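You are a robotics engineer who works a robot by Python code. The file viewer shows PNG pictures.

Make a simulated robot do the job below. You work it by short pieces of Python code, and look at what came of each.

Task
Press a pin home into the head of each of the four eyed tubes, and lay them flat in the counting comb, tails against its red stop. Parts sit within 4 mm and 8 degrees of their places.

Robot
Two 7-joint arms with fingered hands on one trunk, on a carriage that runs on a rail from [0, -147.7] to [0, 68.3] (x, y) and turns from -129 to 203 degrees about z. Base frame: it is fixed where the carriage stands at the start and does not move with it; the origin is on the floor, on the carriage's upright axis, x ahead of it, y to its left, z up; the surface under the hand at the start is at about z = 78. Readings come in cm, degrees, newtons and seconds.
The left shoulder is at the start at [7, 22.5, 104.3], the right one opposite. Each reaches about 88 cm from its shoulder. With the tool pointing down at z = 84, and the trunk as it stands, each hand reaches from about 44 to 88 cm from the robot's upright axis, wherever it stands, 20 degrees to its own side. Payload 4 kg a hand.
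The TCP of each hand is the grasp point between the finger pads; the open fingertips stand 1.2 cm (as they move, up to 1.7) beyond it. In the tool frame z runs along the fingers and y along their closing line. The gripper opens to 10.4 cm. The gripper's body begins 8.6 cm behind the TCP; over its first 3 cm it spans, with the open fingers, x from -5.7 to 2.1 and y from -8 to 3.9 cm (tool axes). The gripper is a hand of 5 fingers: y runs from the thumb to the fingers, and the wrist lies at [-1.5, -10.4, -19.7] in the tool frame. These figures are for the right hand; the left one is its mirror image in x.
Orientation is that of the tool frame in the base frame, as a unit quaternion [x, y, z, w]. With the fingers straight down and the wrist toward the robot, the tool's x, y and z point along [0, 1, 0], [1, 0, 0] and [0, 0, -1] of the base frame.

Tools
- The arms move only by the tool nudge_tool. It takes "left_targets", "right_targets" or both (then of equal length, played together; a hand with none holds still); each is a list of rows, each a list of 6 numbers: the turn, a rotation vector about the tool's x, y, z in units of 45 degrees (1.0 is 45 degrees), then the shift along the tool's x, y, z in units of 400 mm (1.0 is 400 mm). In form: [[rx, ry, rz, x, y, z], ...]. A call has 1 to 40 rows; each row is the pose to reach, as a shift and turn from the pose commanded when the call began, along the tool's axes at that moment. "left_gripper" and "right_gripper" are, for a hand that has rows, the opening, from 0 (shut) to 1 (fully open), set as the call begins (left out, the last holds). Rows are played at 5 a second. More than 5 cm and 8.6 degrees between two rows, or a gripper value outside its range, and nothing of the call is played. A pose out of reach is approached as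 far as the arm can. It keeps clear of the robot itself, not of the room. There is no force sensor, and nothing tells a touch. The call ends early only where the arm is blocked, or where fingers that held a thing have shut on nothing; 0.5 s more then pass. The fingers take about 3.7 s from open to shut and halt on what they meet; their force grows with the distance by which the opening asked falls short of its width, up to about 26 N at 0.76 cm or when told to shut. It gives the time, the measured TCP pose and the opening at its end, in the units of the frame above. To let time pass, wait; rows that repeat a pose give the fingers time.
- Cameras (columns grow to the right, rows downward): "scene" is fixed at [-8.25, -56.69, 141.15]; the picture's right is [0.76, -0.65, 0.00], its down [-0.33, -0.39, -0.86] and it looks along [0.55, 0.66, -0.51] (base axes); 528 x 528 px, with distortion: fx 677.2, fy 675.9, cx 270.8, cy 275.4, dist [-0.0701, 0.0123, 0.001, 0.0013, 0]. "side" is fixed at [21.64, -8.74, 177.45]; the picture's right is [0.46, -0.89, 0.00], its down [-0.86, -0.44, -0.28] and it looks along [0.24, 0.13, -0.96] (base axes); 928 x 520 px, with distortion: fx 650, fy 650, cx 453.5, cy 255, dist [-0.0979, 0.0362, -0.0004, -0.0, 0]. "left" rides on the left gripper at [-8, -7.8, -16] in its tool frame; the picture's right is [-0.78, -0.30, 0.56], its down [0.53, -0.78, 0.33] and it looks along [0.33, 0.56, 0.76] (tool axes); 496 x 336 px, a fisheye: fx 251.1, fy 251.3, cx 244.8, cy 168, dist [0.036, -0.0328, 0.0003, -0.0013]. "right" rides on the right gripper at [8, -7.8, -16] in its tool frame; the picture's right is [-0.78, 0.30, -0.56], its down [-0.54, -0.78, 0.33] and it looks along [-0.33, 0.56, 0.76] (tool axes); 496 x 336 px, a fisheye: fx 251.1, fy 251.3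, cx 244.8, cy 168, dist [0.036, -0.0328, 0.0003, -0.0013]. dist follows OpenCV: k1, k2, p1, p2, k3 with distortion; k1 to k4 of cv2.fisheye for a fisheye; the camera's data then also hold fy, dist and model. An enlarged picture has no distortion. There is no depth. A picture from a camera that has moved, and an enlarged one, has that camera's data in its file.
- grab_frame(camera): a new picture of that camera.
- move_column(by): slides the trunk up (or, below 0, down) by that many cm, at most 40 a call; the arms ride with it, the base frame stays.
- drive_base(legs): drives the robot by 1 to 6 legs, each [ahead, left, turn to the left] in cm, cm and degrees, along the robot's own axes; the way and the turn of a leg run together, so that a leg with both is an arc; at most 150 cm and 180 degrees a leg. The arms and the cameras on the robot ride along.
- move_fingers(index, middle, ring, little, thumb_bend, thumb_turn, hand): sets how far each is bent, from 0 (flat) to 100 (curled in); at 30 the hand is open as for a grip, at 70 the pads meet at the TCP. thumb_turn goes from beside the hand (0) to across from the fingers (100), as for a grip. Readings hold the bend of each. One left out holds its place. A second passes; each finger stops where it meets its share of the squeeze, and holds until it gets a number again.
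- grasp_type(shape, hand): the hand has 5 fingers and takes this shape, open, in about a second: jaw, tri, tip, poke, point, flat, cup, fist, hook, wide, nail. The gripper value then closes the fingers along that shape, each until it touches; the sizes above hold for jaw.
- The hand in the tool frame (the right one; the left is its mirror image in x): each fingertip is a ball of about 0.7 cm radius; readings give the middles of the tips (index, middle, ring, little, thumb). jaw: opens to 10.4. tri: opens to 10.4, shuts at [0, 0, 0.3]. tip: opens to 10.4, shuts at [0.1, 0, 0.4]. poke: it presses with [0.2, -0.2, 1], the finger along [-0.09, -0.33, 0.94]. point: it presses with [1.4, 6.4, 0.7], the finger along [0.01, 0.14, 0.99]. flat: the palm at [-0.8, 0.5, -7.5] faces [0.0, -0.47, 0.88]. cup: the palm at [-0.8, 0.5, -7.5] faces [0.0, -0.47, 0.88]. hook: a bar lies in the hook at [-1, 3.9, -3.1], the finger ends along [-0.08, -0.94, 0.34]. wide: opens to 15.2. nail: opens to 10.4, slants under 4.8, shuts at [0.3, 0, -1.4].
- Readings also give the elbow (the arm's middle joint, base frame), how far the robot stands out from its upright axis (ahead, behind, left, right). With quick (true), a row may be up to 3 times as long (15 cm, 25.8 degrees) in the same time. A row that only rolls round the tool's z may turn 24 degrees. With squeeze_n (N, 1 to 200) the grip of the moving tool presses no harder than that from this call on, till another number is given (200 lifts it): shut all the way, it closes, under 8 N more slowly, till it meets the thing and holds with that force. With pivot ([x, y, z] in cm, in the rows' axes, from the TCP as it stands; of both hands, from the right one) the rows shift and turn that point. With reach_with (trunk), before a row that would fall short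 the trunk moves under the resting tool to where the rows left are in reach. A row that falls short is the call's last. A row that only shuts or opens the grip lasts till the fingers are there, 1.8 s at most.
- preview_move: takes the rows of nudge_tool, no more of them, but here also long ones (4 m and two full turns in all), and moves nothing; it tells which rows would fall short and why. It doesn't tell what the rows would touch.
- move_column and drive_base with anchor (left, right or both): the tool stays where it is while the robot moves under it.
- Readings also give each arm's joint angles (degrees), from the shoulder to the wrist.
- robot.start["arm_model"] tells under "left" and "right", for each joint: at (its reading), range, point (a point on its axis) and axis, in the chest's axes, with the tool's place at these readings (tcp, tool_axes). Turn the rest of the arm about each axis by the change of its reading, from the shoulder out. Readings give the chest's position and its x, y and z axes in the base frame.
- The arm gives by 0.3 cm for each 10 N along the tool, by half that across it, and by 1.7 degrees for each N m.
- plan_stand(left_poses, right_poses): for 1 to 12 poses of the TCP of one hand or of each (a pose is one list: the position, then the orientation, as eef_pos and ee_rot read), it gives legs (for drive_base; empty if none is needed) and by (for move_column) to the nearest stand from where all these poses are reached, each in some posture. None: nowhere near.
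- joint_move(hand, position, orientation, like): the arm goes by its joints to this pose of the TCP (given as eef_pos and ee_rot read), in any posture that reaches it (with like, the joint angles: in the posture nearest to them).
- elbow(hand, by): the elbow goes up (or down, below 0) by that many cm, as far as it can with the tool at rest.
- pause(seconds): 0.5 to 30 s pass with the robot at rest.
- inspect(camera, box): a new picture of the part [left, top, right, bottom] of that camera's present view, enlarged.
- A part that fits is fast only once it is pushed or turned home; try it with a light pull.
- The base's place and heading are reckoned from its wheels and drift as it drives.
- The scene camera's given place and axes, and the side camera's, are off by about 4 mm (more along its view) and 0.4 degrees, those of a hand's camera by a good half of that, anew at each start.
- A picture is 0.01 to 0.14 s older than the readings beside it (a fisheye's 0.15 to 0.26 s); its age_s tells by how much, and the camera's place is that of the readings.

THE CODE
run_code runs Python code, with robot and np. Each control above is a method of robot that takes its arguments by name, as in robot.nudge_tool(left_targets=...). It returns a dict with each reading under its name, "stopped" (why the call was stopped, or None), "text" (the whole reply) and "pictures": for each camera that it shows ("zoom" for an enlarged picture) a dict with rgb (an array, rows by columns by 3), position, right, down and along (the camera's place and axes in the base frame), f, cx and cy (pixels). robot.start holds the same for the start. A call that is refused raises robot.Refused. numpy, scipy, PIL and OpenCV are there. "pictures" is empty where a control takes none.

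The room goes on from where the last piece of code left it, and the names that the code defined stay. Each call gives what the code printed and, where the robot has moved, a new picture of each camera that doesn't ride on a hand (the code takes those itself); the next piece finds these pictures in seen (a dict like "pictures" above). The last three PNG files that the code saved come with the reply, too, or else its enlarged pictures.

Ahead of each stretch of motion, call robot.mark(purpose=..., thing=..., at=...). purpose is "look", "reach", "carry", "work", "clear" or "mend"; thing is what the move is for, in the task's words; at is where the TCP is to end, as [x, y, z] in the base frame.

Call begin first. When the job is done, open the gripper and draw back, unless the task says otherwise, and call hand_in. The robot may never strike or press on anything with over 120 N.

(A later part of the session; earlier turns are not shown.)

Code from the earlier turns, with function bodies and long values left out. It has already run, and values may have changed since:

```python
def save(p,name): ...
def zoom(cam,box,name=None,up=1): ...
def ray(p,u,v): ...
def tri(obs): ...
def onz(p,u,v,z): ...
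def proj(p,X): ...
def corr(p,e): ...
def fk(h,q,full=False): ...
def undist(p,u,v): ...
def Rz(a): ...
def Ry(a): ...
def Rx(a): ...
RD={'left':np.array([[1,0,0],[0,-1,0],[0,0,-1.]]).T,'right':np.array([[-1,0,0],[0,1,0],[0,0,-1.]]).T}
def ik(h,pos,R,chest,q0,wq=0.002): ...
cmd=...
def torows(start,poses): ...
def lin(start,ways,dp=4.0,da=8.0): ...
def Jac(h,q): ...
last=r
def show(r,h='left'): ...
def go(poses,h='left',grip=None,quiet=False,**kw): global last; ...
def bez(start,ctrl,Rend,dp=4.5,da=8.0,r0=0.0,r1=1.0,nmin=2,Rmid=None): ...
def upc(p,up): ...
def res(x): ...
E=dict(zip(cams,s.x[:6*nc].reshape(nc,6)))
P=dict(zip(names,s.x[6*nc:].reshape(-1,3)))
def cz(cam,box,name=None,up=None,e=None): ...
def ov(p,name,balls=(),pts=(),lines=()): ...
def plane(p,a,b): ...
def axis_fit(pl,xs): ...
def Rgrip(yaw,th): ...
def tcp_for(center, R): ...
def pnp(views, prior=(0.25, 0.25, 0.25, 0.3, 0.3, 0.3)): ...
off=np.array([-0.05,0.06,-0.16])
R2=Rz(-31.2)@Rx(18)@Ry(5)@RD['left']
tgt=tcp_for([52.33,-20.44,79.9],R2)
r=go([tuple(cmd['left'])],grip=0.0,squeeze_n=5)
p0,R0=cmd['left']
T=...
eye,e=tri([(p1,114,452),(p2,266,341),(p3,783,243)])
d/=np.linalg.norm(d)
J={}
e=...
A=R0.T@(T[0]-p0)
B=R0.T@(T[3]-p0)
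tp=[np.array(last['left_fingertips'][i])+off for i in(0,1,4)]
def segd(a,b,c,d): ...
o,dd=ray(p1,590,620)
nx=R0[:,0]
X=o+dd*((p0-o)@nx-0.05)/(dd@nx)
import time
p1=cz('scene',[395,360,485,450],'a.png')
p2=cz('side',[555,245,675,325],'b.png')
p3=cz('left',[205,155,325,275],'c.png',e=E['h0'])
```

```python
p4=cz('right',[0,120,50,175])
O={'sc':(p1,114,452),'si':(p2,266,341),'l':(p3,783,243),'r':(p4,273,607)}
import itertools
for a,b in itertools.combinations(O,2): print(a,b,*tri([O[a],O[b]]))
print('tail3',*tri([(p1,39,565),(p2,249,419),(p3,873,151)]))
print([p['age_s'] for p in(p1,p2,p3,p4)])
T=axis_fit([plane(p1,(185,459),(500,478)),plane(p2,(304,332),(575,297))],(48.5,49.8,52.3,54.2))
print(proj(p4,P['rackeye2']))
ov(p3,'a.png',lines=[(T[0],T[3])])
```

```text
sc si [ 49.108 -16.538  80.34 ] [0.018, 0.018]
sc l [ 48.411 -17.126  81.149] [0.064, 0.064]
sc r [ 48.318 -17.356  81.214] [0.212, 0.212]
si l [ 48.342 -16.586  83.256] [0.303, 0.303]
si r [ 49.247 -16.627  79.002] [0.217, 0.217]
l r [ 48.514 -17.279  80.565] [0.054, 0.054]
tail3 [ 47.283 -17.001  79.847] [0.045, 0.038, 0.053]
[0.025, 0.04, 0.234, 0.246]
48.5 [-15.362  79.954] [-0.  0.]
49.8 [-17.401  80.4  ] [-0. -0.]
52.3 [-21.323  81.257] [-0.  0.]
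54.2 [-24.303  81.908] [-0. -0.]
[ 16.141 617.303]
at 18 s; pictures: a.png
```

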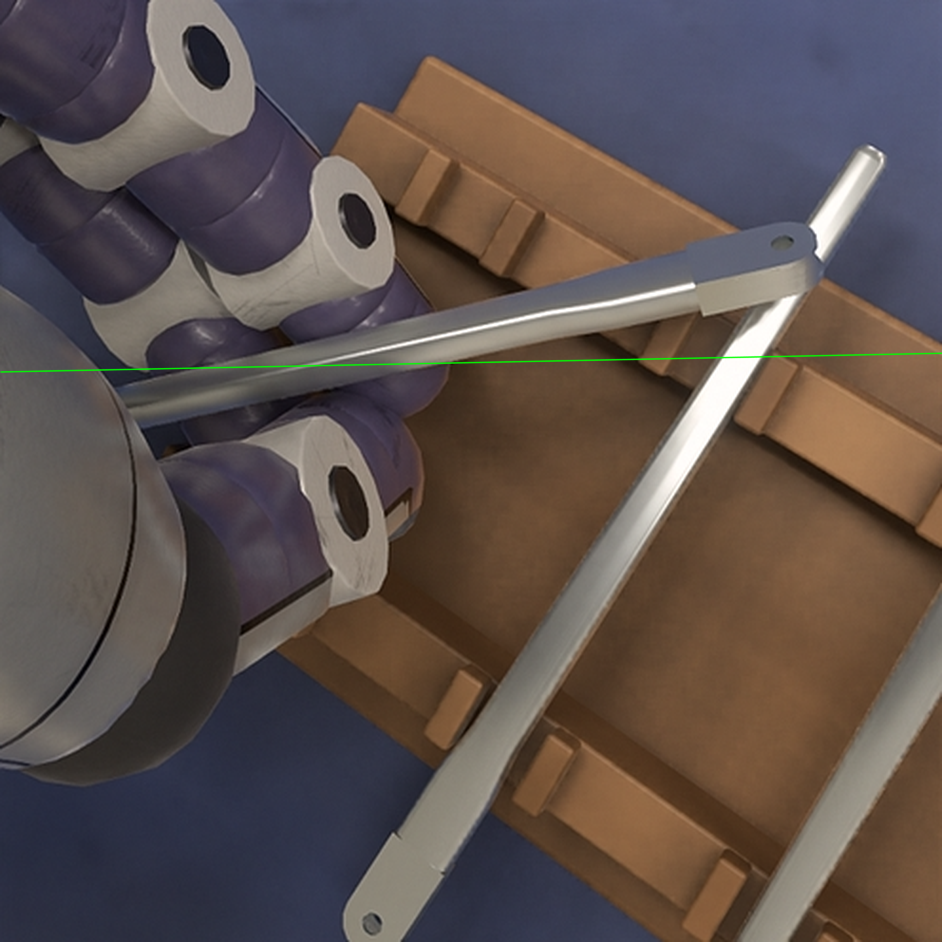

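```python
R3=Rz(-31.2)@Rx(8)@Ry(5)@RD['left']
a=p0+[0.25,-1.7,0.0];b=a+[1.6,-2.5,-0.55]
robot.mark(purpose='mend',thing='rightmost eyed tube',at=list(map(float,b+[1.2,-2,-0.2])))
path=lin(cmd['left'],[(a,Rz(-31.2)@Rx(14)@Ry(5)@RD['left']),(b,R3)],dp=0.6)
print(robot.preview_move(left_targets=torows(cmd['left'],path+[(b+[1.5,-2.5,-0.2],R3)]))['text'])
r=go(path)
p1=cz('scene',[400,365,510,475],'a.png');p2=cz('side',[565,245,705,335],'b.png');p3=cz('left',[205,155,325,275],'c.png',e=E['h0'])
```

```text
every row is in reach
left fingertips at the last pose, as now bent (base frame): [[54.8, -27.0, 78.9], [56.3, -28.0, 78.8], [58.3, -28.7, 85.1], [59.3, -29.4, 85.6], [56.1, -26.7, 79.3]]
t 20.3 stopped None pos [54.2, -24.73, 79.35] cmd [ 54.256 -24.678  79.524] drot [ 0.02 -0.04  0.24]
  w 0.0 tips [[-0.75, 0.38, 0.45], [0.84, 0.47, 0.3], [-0.04, -0.49, 0.23]] q [63.4, -0.9, -63.8, 41.7, 81.6, -77.8, -65.7] elbow [42.55, 5.78, 103.54] chest [0.02, -0.01, 118.04]
at 20 s; pictures: scene, side, a.png, b.png, c.png
```

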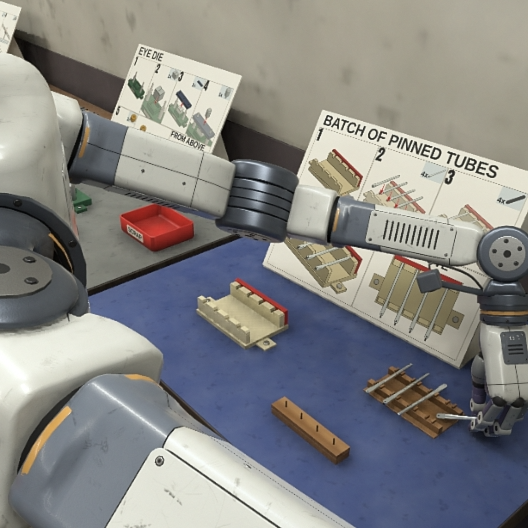

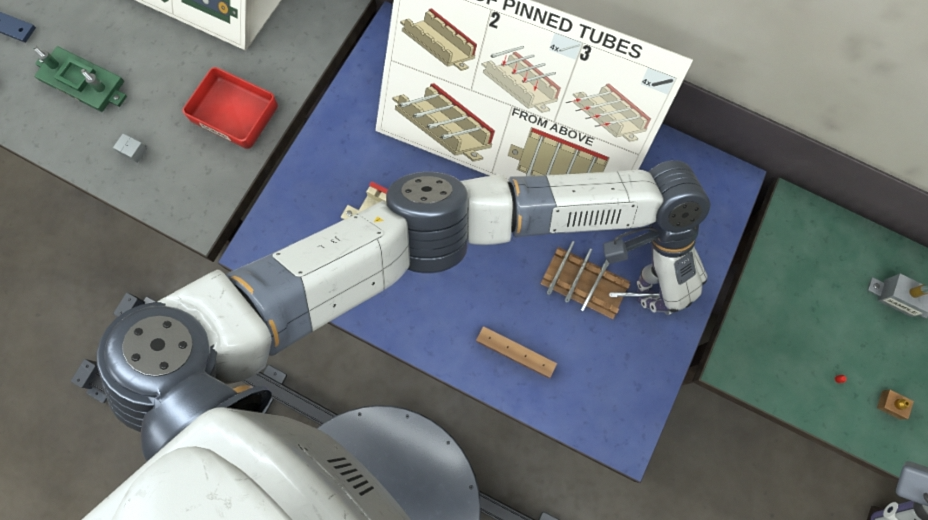

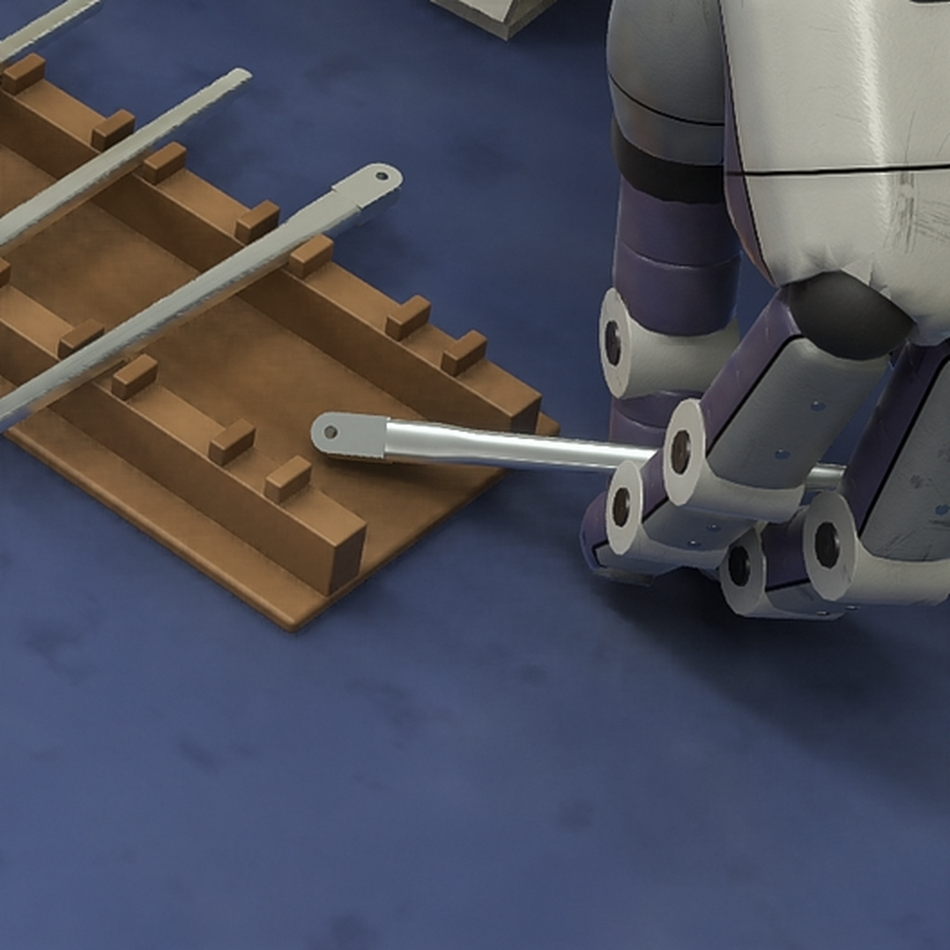

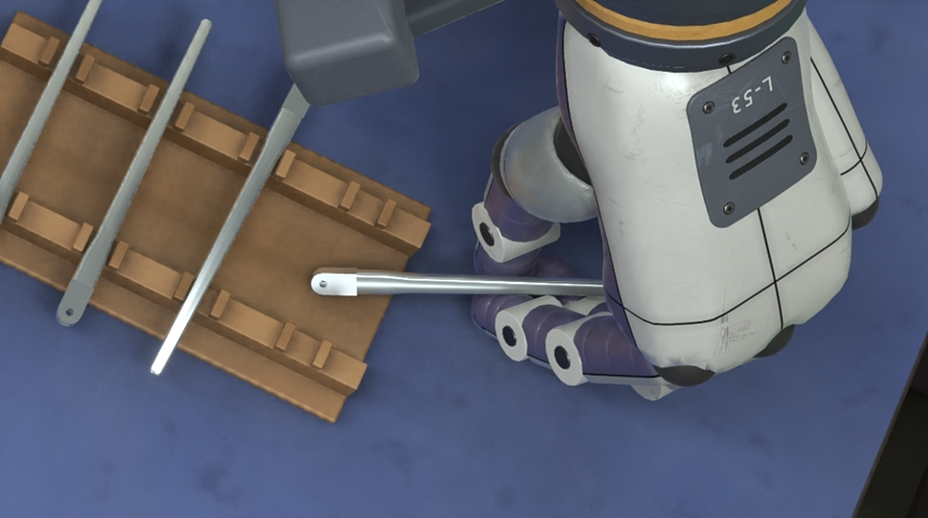

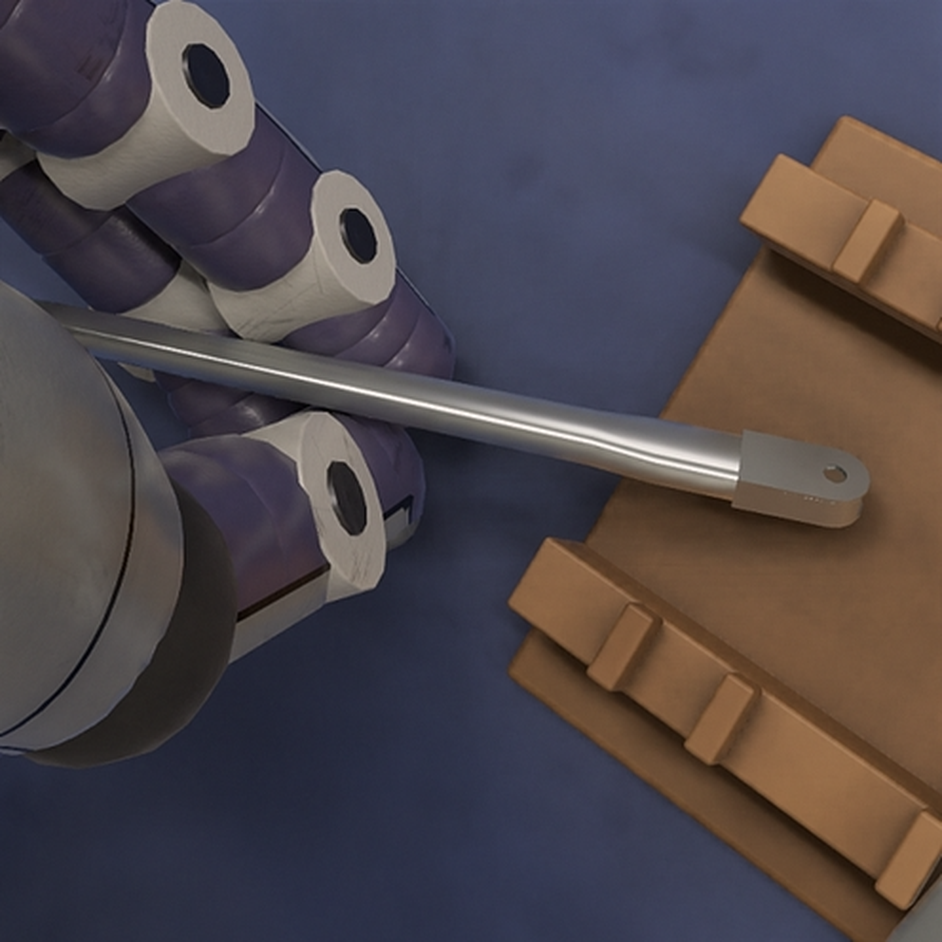

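```python
p0,R0=cmd['left']
eye,e=tri([(p1,331,432),(p2,323,284),(p3,835,473)]);print(eye,e)
T=axis_fit([plane(p1,(388,439),(650,458)),plane(p2,(358,284),(600,289)),plane(p3,(738,465),(100,333))],(52,54))
a=p0+[0.6,-3.0,-0.2]
head=np.array([52.75,-22.9,a[2]])
ways=[(a,R3)]+[(head+Rz(k)@(a-head),Rz(k)@R3) for k in (6,12,18,24,30,36,42,47)]
path=lin(cmd['left'],ways,dp=0.7)
print(path[-1][0],robot.preview_move(left_targets=torows(cmd['left'],path))['text'])
robot.mark(purpose='mend',thing='rightmost eyed tube',at=list(map(float,path[-1][0])))
r=go(path)
p1=cz('scene',[418,365,528,475],'a.png');p2=cz('side',[590,235,730,325],'b.png');p3=cz('left',[205,155,325,275],'c.png',e=E['h0'])
```

```text
[ 51.737 -20.127  79.115] [0.029, 0.047, 0.048]
52 [-20.582  79.158] [-0.007  0.02  -0.015]
54 [-25.608  80.976] [ 0.    -0.001  0.001]
[ 57.681 -24.619  79.324] every row is in reach
left fingertips at the last pose, as now bent (base frame): [[57.0, -25.1, 78.9], [58.7, -24.8, 78.8], [60.7, -24.0, 85.2], [61.8, -23.6, 85.7], [57.6, -24.1, 79.2]]
t 23.2 stopped None pos [57.69, -24.7, 79.25] cmd [ 57.681 -24.619  79.324] drot [-0.04  0.25  0.13]
  w 0.0 tips [[-0.88, 0.35, 0.31], [0.73, 0.38, 0.32], [0.02, -0.45, 0.25]] q [69.4, 10.7, -85.7, 58.5, 81.1, -51.6, -7.3] elbow [45.47, 12.3, 106.13] chest [0.01, -0.0, 118.04]
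at 23 s; pictures: scene, side, a.png, b.png, c.png
```

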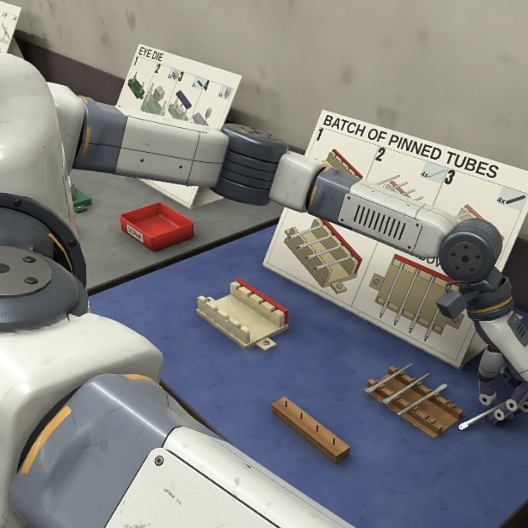

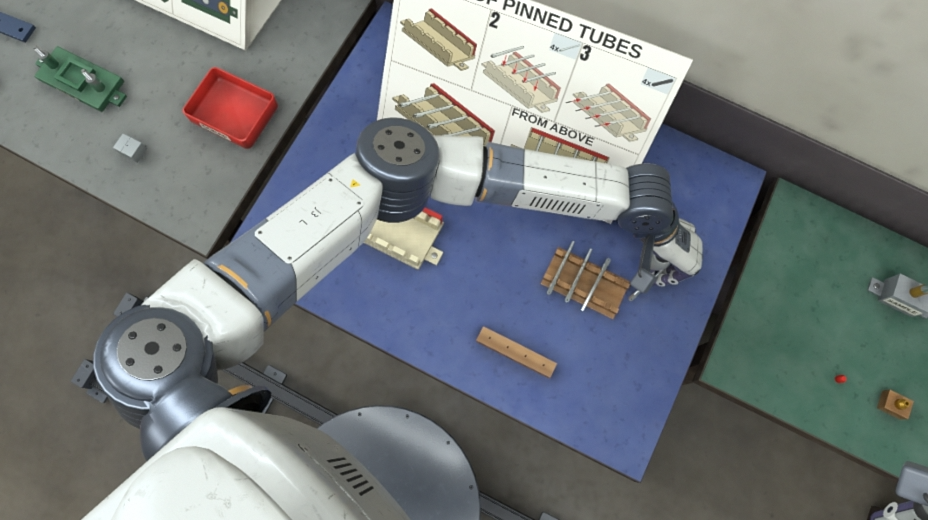

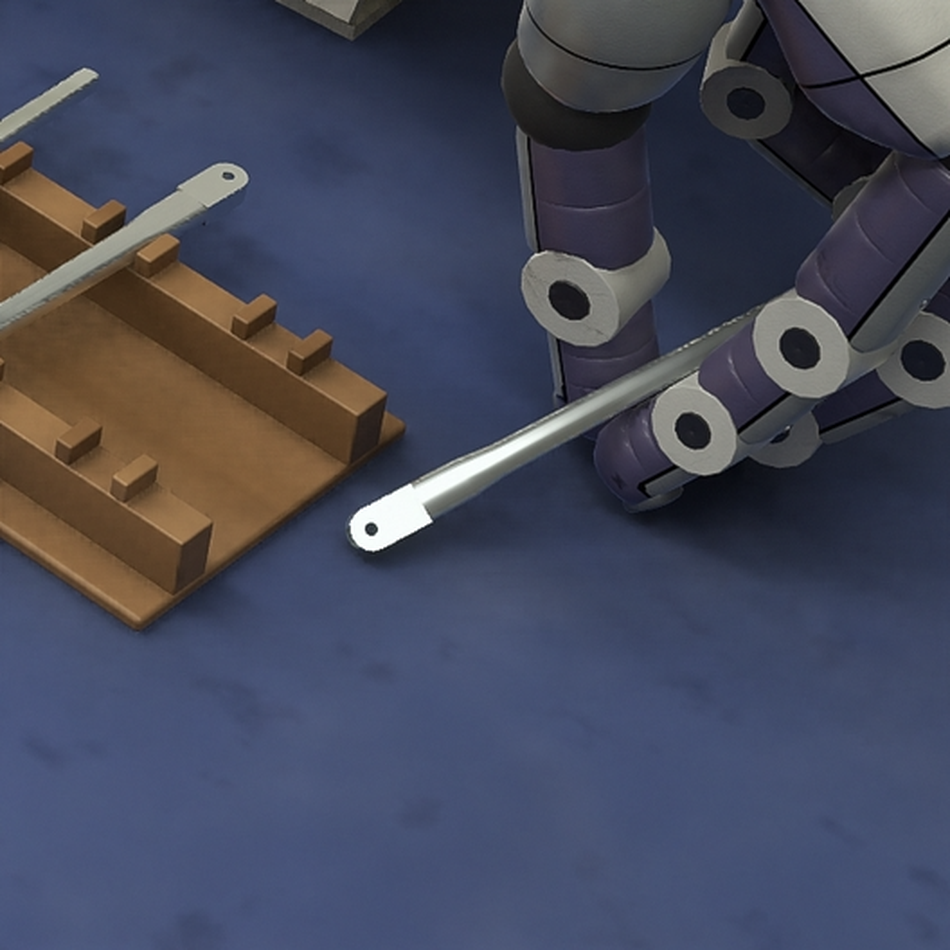

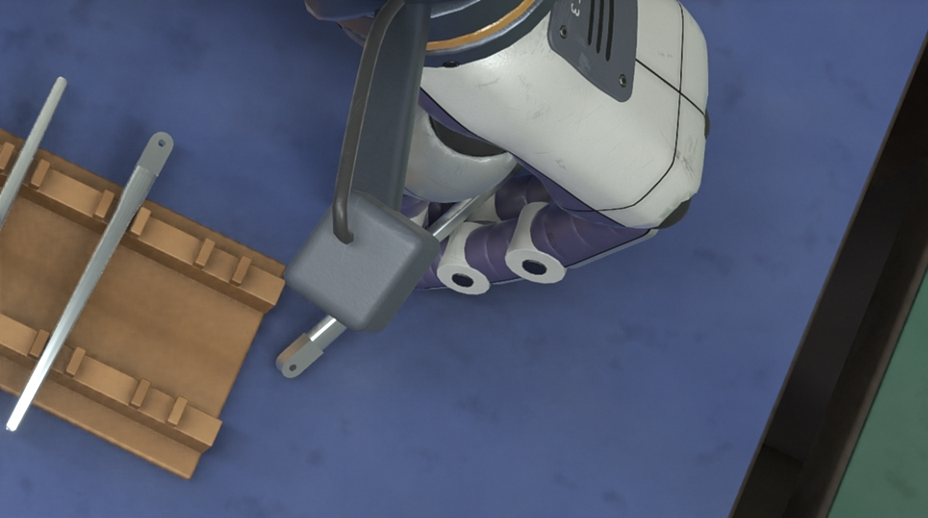

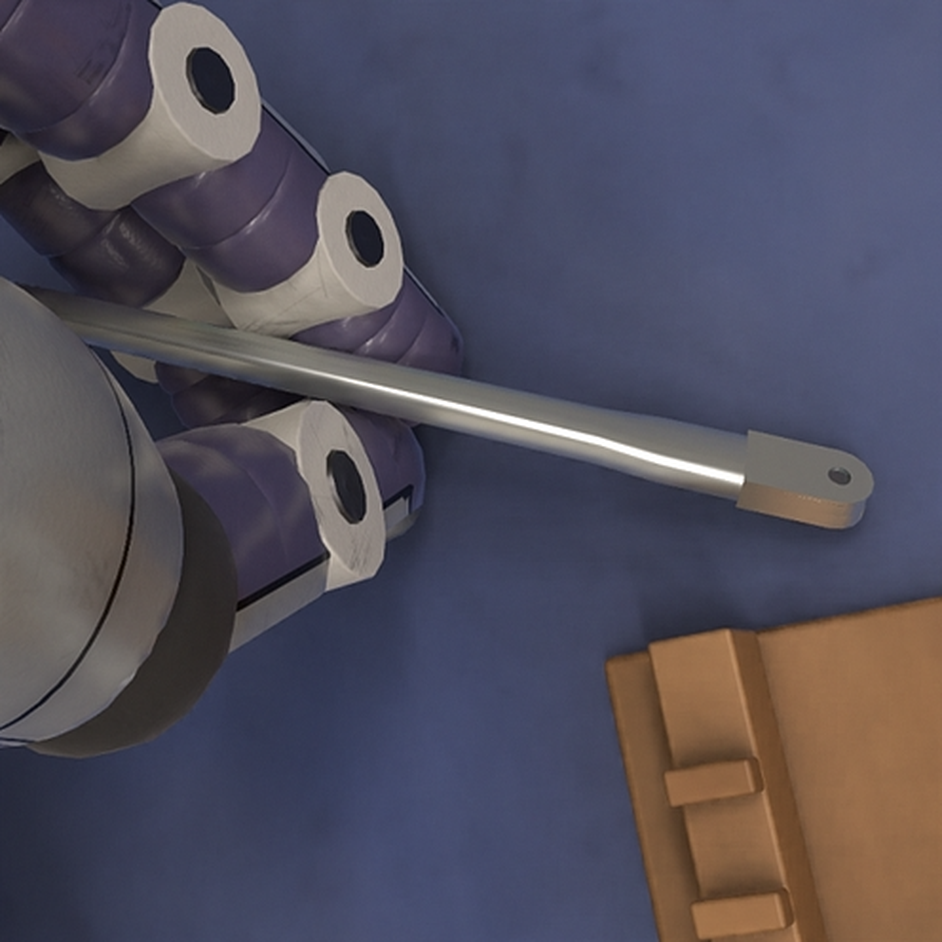

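```python
p0,R0=cmd['left']
eye,e=tri([(p1,371,528),(p2,293,368),(p3,840,476)]);print(eye,e)
a=p0+[0,-0.3,-0.25];Ra=Rz(15.8)@Rx(2)@Ry(10)@RD['left']
r=go(lin(cmd['left'],[(a,Ra)],da=5))
Rb=Rz(-16)@Ry(3)@RD['left']
r=go([(a,Ra)]+lin(cmd['left'],[(a+[0,-0.2,0.15],Rb)],da=7),grip=0.3)
p1=cz('scene',[418,365,528,475],'a.png');p2=cz('side',[590,235,730,325],'b.png');p3=cz('left',[205,155,325,275],'c.png',e=E['h0'])
```

```text
[ 52.687 -23.242  78.709] [0.034, 0.042, 0.061]
t 24.0 stopped None pos [57.79, -24.86, 79.28] cmd [ 57.681 -24.919  79.074] drot [-0.22 -0.35 -0.03]
  w 0.0 tips [[-0.97, 0.28, 0.43], [0.99, 0.21, 0.14], [-0.01, -0.47, 0.21]] q [66.0, 13.1, -81.2, 58.8, 85.7, -47.7, -13.1] elbow [45.31, 13.68, 104.53] chest [-0.04, 0.04, 117.91]
t 26.5 stopped None pos [57.81, -25.24, 79.32] cmd [ 57.681 -25.119  79.224] drot [-0.41  0.07  0.14]
  w 3.1 tips [[-0.86, 2.29, 0.4], [1.0, 2.44, 0.58], [-0.01, -2.27, 0.26]] q [65.7, 5.6, -73.7, 43.2, 97.5, -61.7, -60.1] elbow [44.15, 9.33, 104.29] chest [-0.02, -0.02, 117.95]
at 26 s; pictures: scene, side, a.png, b.png, c.png
```

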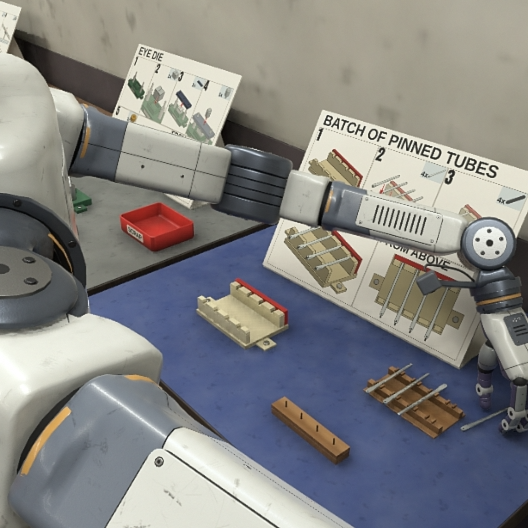

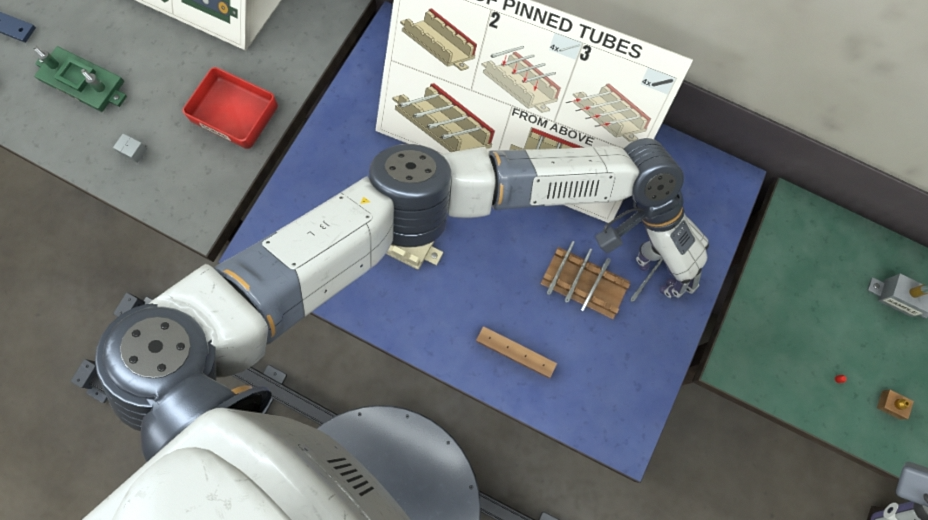

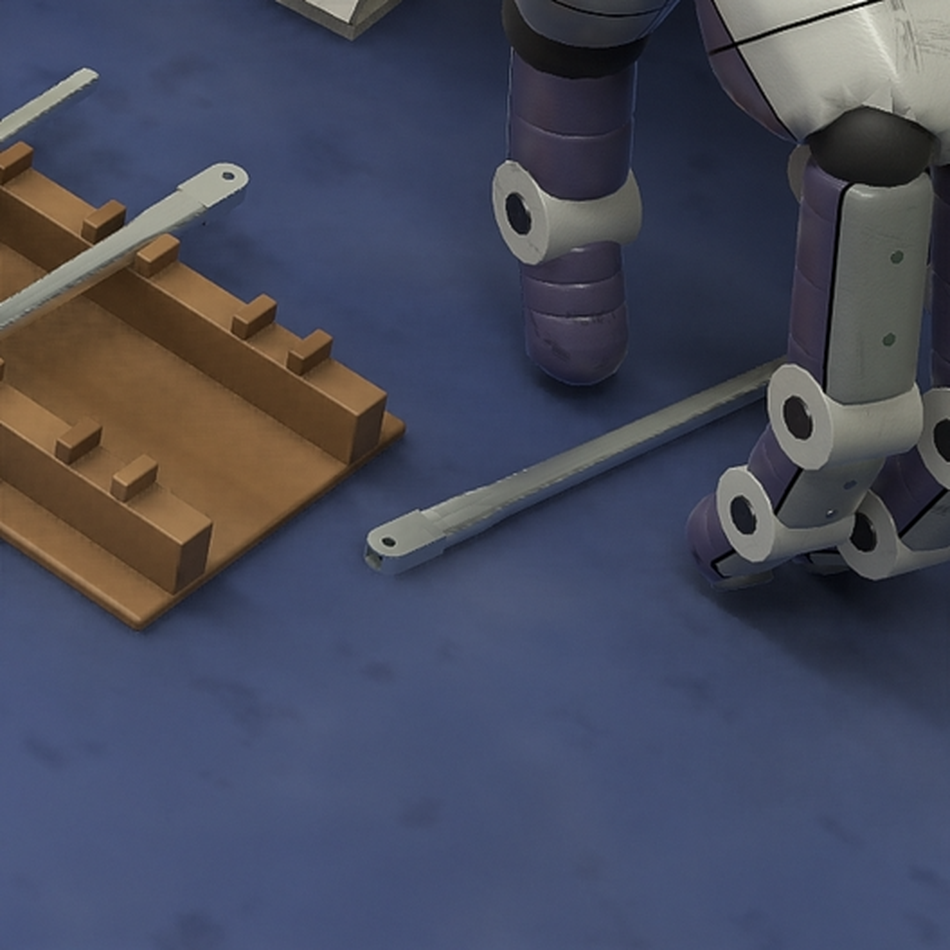

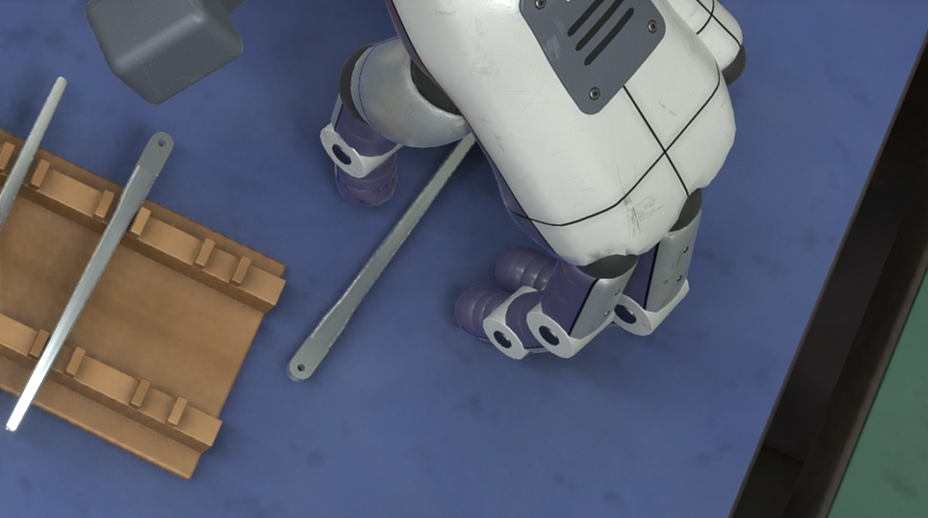

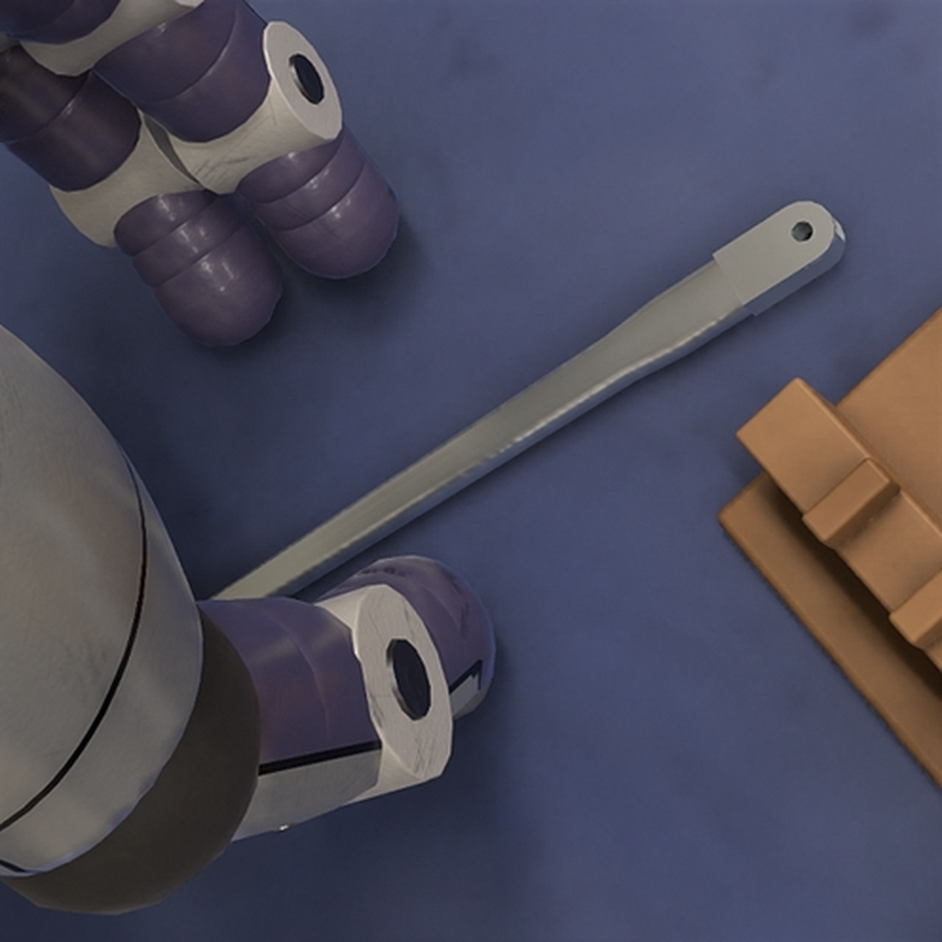

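```python
eye,e=tri([(p1,389,541),(p2,301,367),(p3,802,231)]);print(eye,e)
T=axis_fit([plane(p1,(434,530),(765,380)),plane(p2,(319,344),(468,143)),plane(p3,(735,283),(260,590))],(53,57,60))
yaw4=np.degrees(np.arctan2(T[2][1]-T[0][1],7));print(yaw4)
d4=Rz(yaw4)@[1,0,0];c4=eye+4.4*d4;print(c4)
R4=Rgrip(yaw4,0)
robot.mark(purpose='reach',thing='eyed tube on the mat',at=[float(c4[0]),float(c4[1]),77.4])
r=go(lin(cmd['left'],[([c4[0]+0.3,c4[1],80.3],R4)],dp=0.8,da=5))
r=robot.grasp_type(shape='nail',hand='left');show(r)
r=go([tuple(cmd['left'])],grip=0.14)
print(r['left_fingertips'],r['left_bend'])
p1=cz('scene',[448,350,528,430],'a.png');p2=cz('side',[615,235,715,305],'b.png');p3=cz('left',[195,150,305,260],'c.png',e=E['h0'])
```

```text
[ 52.83 -23.5   78.57] [0.04, 0.046, 0.081]
53 [-23.563  78.419] [-0.014  0.036 -0.027]
57 [-24.39  78.45] [-0.016  0.041 -0.031]
60 [-25.011  78.473] [-0.018  0.045 -0.034]
-11.681683341076766
[ 57.139 -24.39   78.57 ]
t 27.4 stopped None pos [57.57, -24.48, 80.3] cmd [ 57.439 -24.39   80.3  ] drot [-0.1   0.13 -0.02]
  w 3.15 tips [[-0.86, 2.29, 0.4], [0.96, 2.28, 0.38], [-0.01, -2.27, 0.26]] q [66.4, 11.5, -77.9, 55.5, 94.6, -55.5, -49.1] elbow [45.08, 12.81, 104.96] chest [-0.0, -0.01, 117.91]
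t 28.3 stopped None pos [57.56, -24.49, 80.28] cmd [ 57.439 -24.39   80.3  ] drot [-0.09  0.24 -0.02]
  w 9.73 tips [[-0.07, 5.71, 0.24], [0.82, -0.29, -4.45], [0.0, -5.95, 0.21]] q [66.4, 11.5, -77.9, 55.3, 94.6, -55.6, -49.3] elbow [45.23, 12.78, 104.8] chest [-0.0, -0.01, 117.91]
t 30.8 stopped None pos [57.56, -24.49, 80.28] cmd [ 57.439 -24.39   80.3  ] drot [-0.09  0.24 -0.02]
  w 1.47 tips [[-0.37, 1.43, -1.43], [0.89, -0.34, -4.75], [-0.25, -1.51, -1.61]] q [66.4, 11.5, -77.9, 55.3, 94.6, -55.6, -49.3] elbow [45.23, 12.78, 104.8] chest [-0.0, -0.01, 117.91]
[[-0.37, 1.43, -1.43], [0.89, -0.34, -4.75], [2.52, -0.68, -5.58], [3.58, -0.81, -6.21], [-0.25, -1.51, -1.61]] [73.0, 93.0, 96.0, 97.0, 50.0, 100.0]
at 31 s; pictures: scene, side, a.png, b.png, c.png
```

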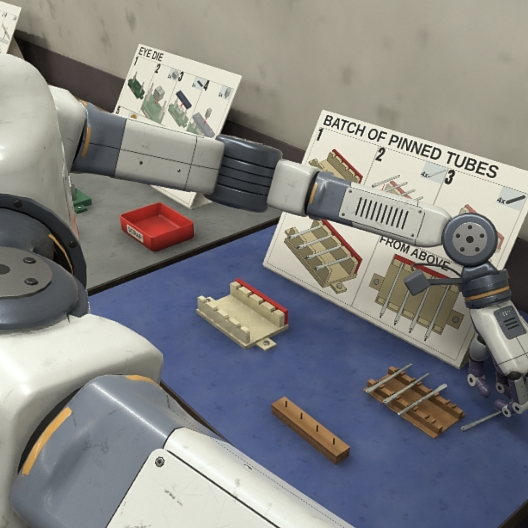

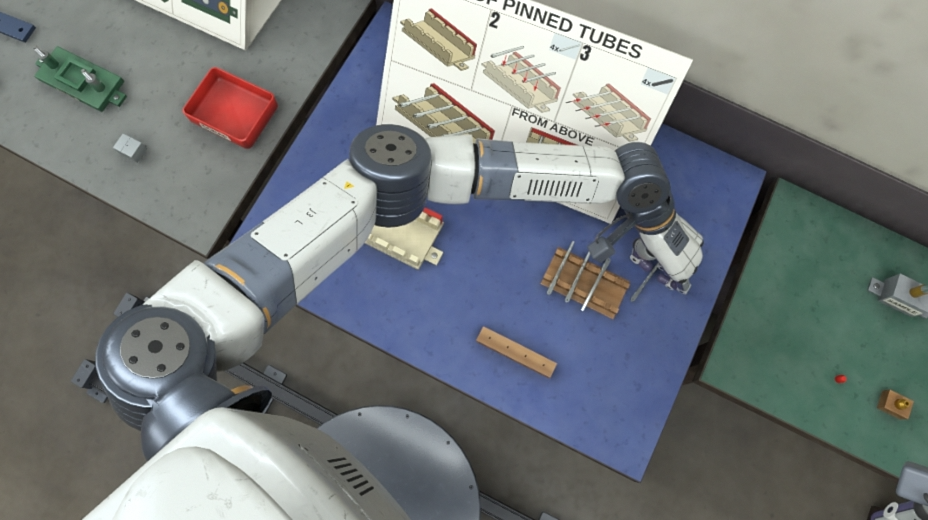

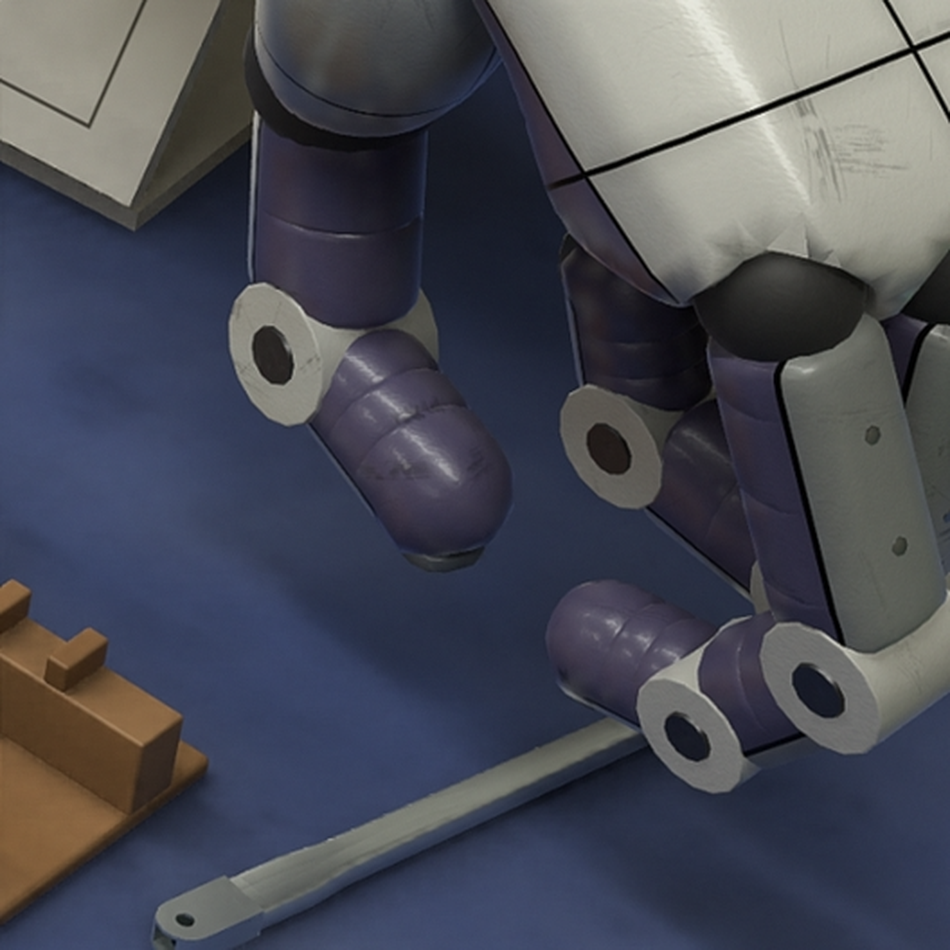

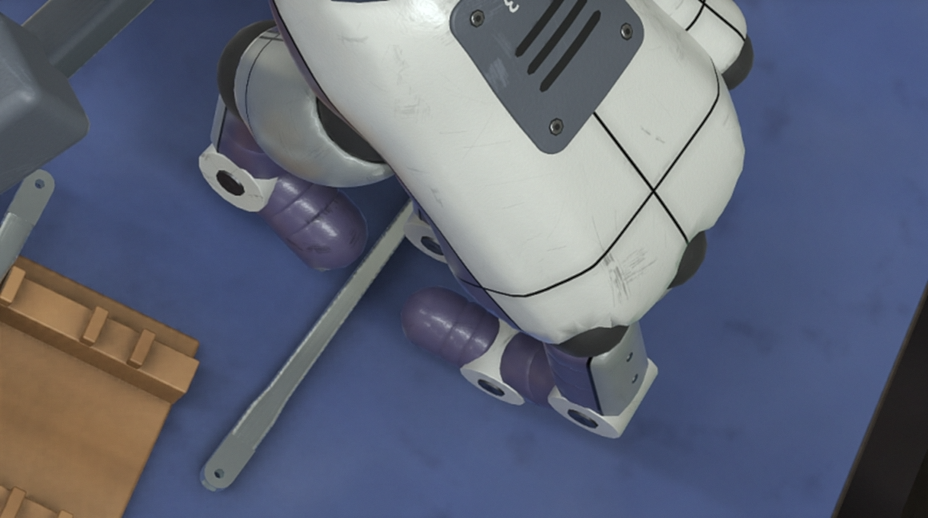

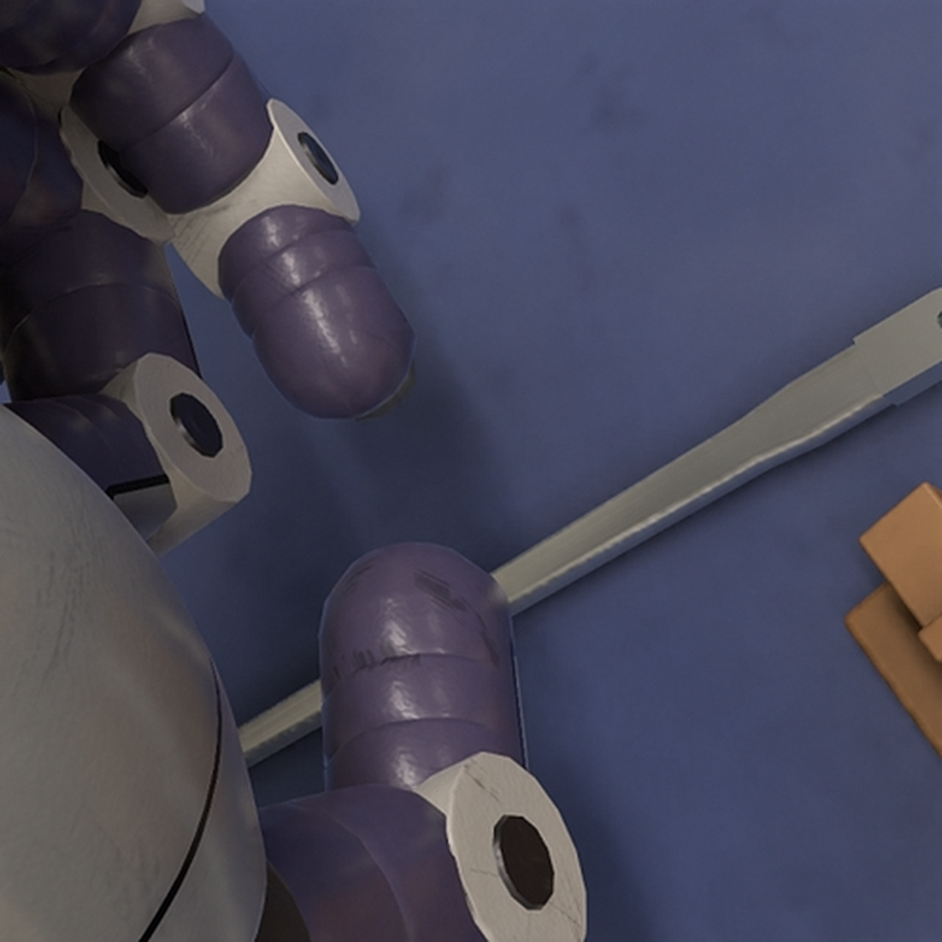

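```python
p0,R0=cmd['left']
for n,o in [('iDIP',[(p1,687,736),(p2,490,386),(p3,318,157)]),('iPIP',[(p1,817,689),(p2,582,417)]),('tIP',[(p1,272,355),(p2,230,182),(p3,526,861)]),
            ('iball',[(p1,608,642),(p2,436,321),(p3,333,338)]),('tball',[(p1,444,486),(p2,328,232),(p3,415,638)])]:
    X,e=tri(o);print(n,X,e,R0.T@(X-p0))
a=cz('scene',[478,382,508,412],'a.png');b=cz('left',[222,180,262,225],'c.png',e=E['h0']);c=cz('right',[30,110,80,160],'b.png')
```

```text
iDIP [ 55.859 -27.217  82.144] [0.037, 0.062, 0.045] [-0.975  3.088 -1.844]
iPIP [ 55.455 -28.684  84.04 ] [0.013, 0.013] [-1.074  4.606 -3.74 ]
tIP [ 57.355 -20.679  82.469] [0.002, 0.031, 0.032] [-0.834 -3.618 -2.169]
iball [ 56.71  -25.716  81.965] [0.04, 0.041, 0.033] [-0.446  1.446 -1.665]
tball [ 57.505 -22.984  81.92 ] [0.025, 0.014, 0.037] [-0.22  -1.391 -1.62 ]
at 31 s; pictures: a.png, c.png, b.png
```

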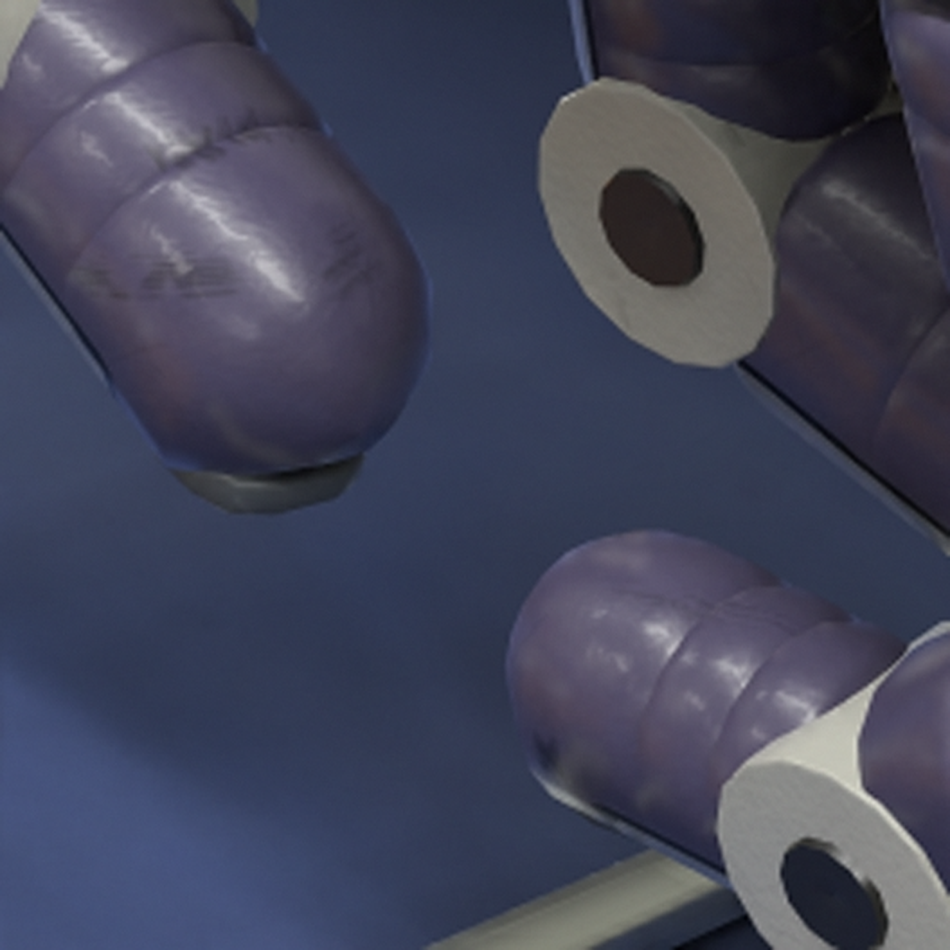

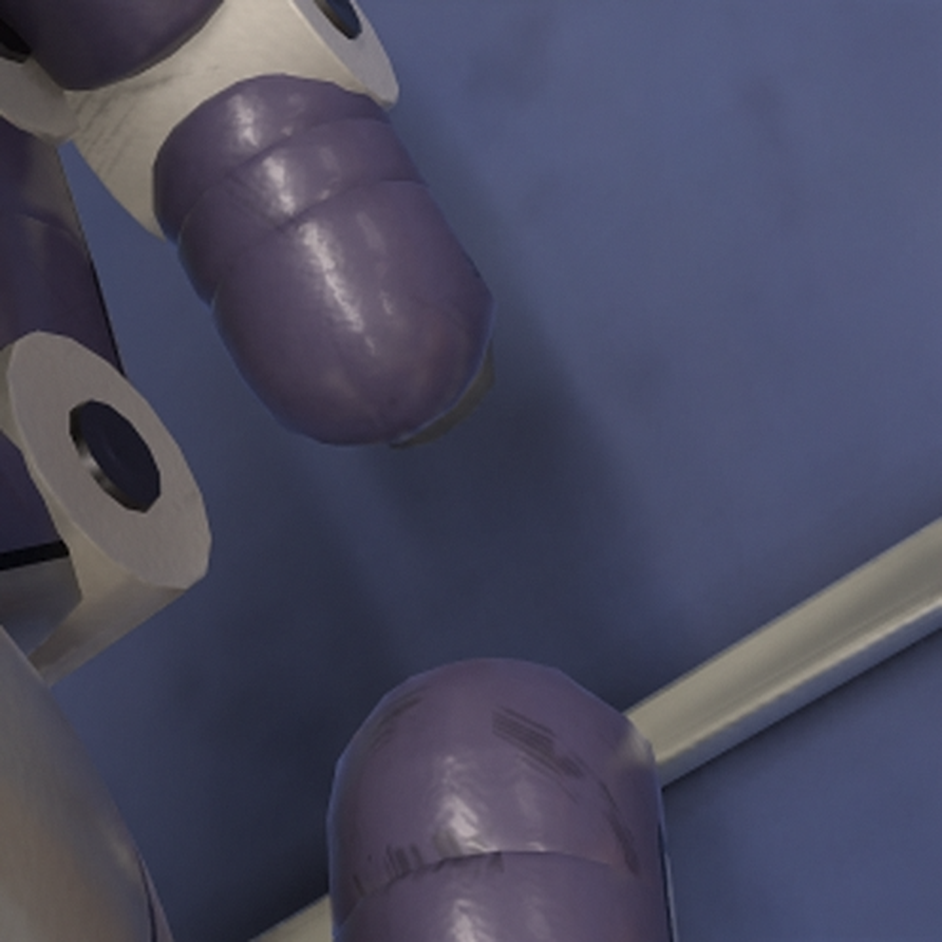

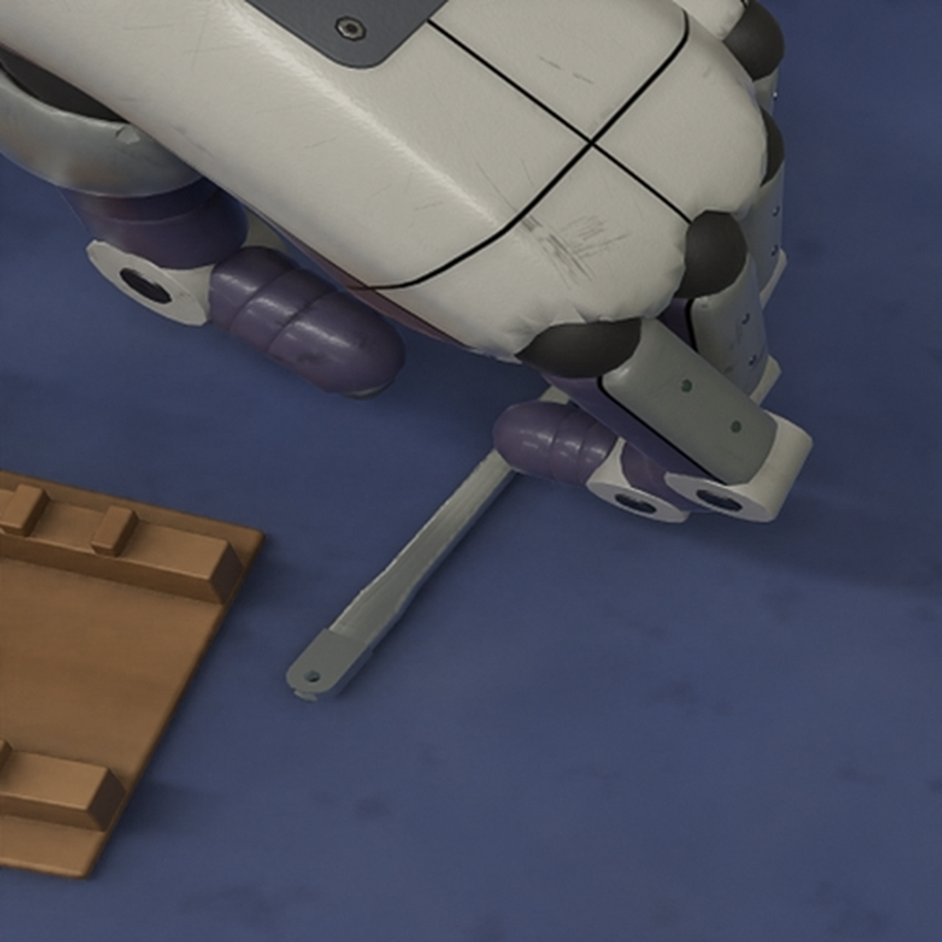

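```python
tgt=p0+0.25*d4;tgt[2]=77.15
r=go(bez(cmd['left'],[tgt],R4,dp=1.0))
r=go([tuple(cmd['left'])],grip=0.0,squeeze_n=5)
p1=cz('scene',[452,375,528,451],'a.png');p2=cz('side',[615,240,715,310],'b.png');p3=cz('left',[205,160,315,270],'c.png',e=E['h0'])
```

```text
t 32.1 stopped None pos [57.76, -24.47, 77.2] cmd [ 57.684 -24.441  77.15 ] drot [-0.2   0.25 -0.02]
  w 1.58 tips [[-0.37, 1.43, -1.43], [0.85, -0.42, -4.69], [-0.23, -1.54, -1.51]] q [63.8, 9.2, -77.0, 49.8, 94.8, -54.5, -54.1] elbow [44.26, 11.81, 103.58] chest [-0.06, 0.02, 117.92]
t 33.6 stopped None pos [57.85, -24.49, 77.28] cmd [ 57.684 -24.441  77.15 ] drot [-0.31  0.38 -0.14]
  w 0.29 tips [[-0.43, 0.7, -1.46], [0.8, -0.48, -5.09], [-0.33, -0.95, -1.65]] q [63.9, 9.2, -76.9, 50.0, 94.8, -54.4, -54.0] elbow [44.26, 11.81, 103.58] chest [-0.03, -0.01, 117.91]
at 34 s; pictures: scene, side, a.png, b.png, c.png
```

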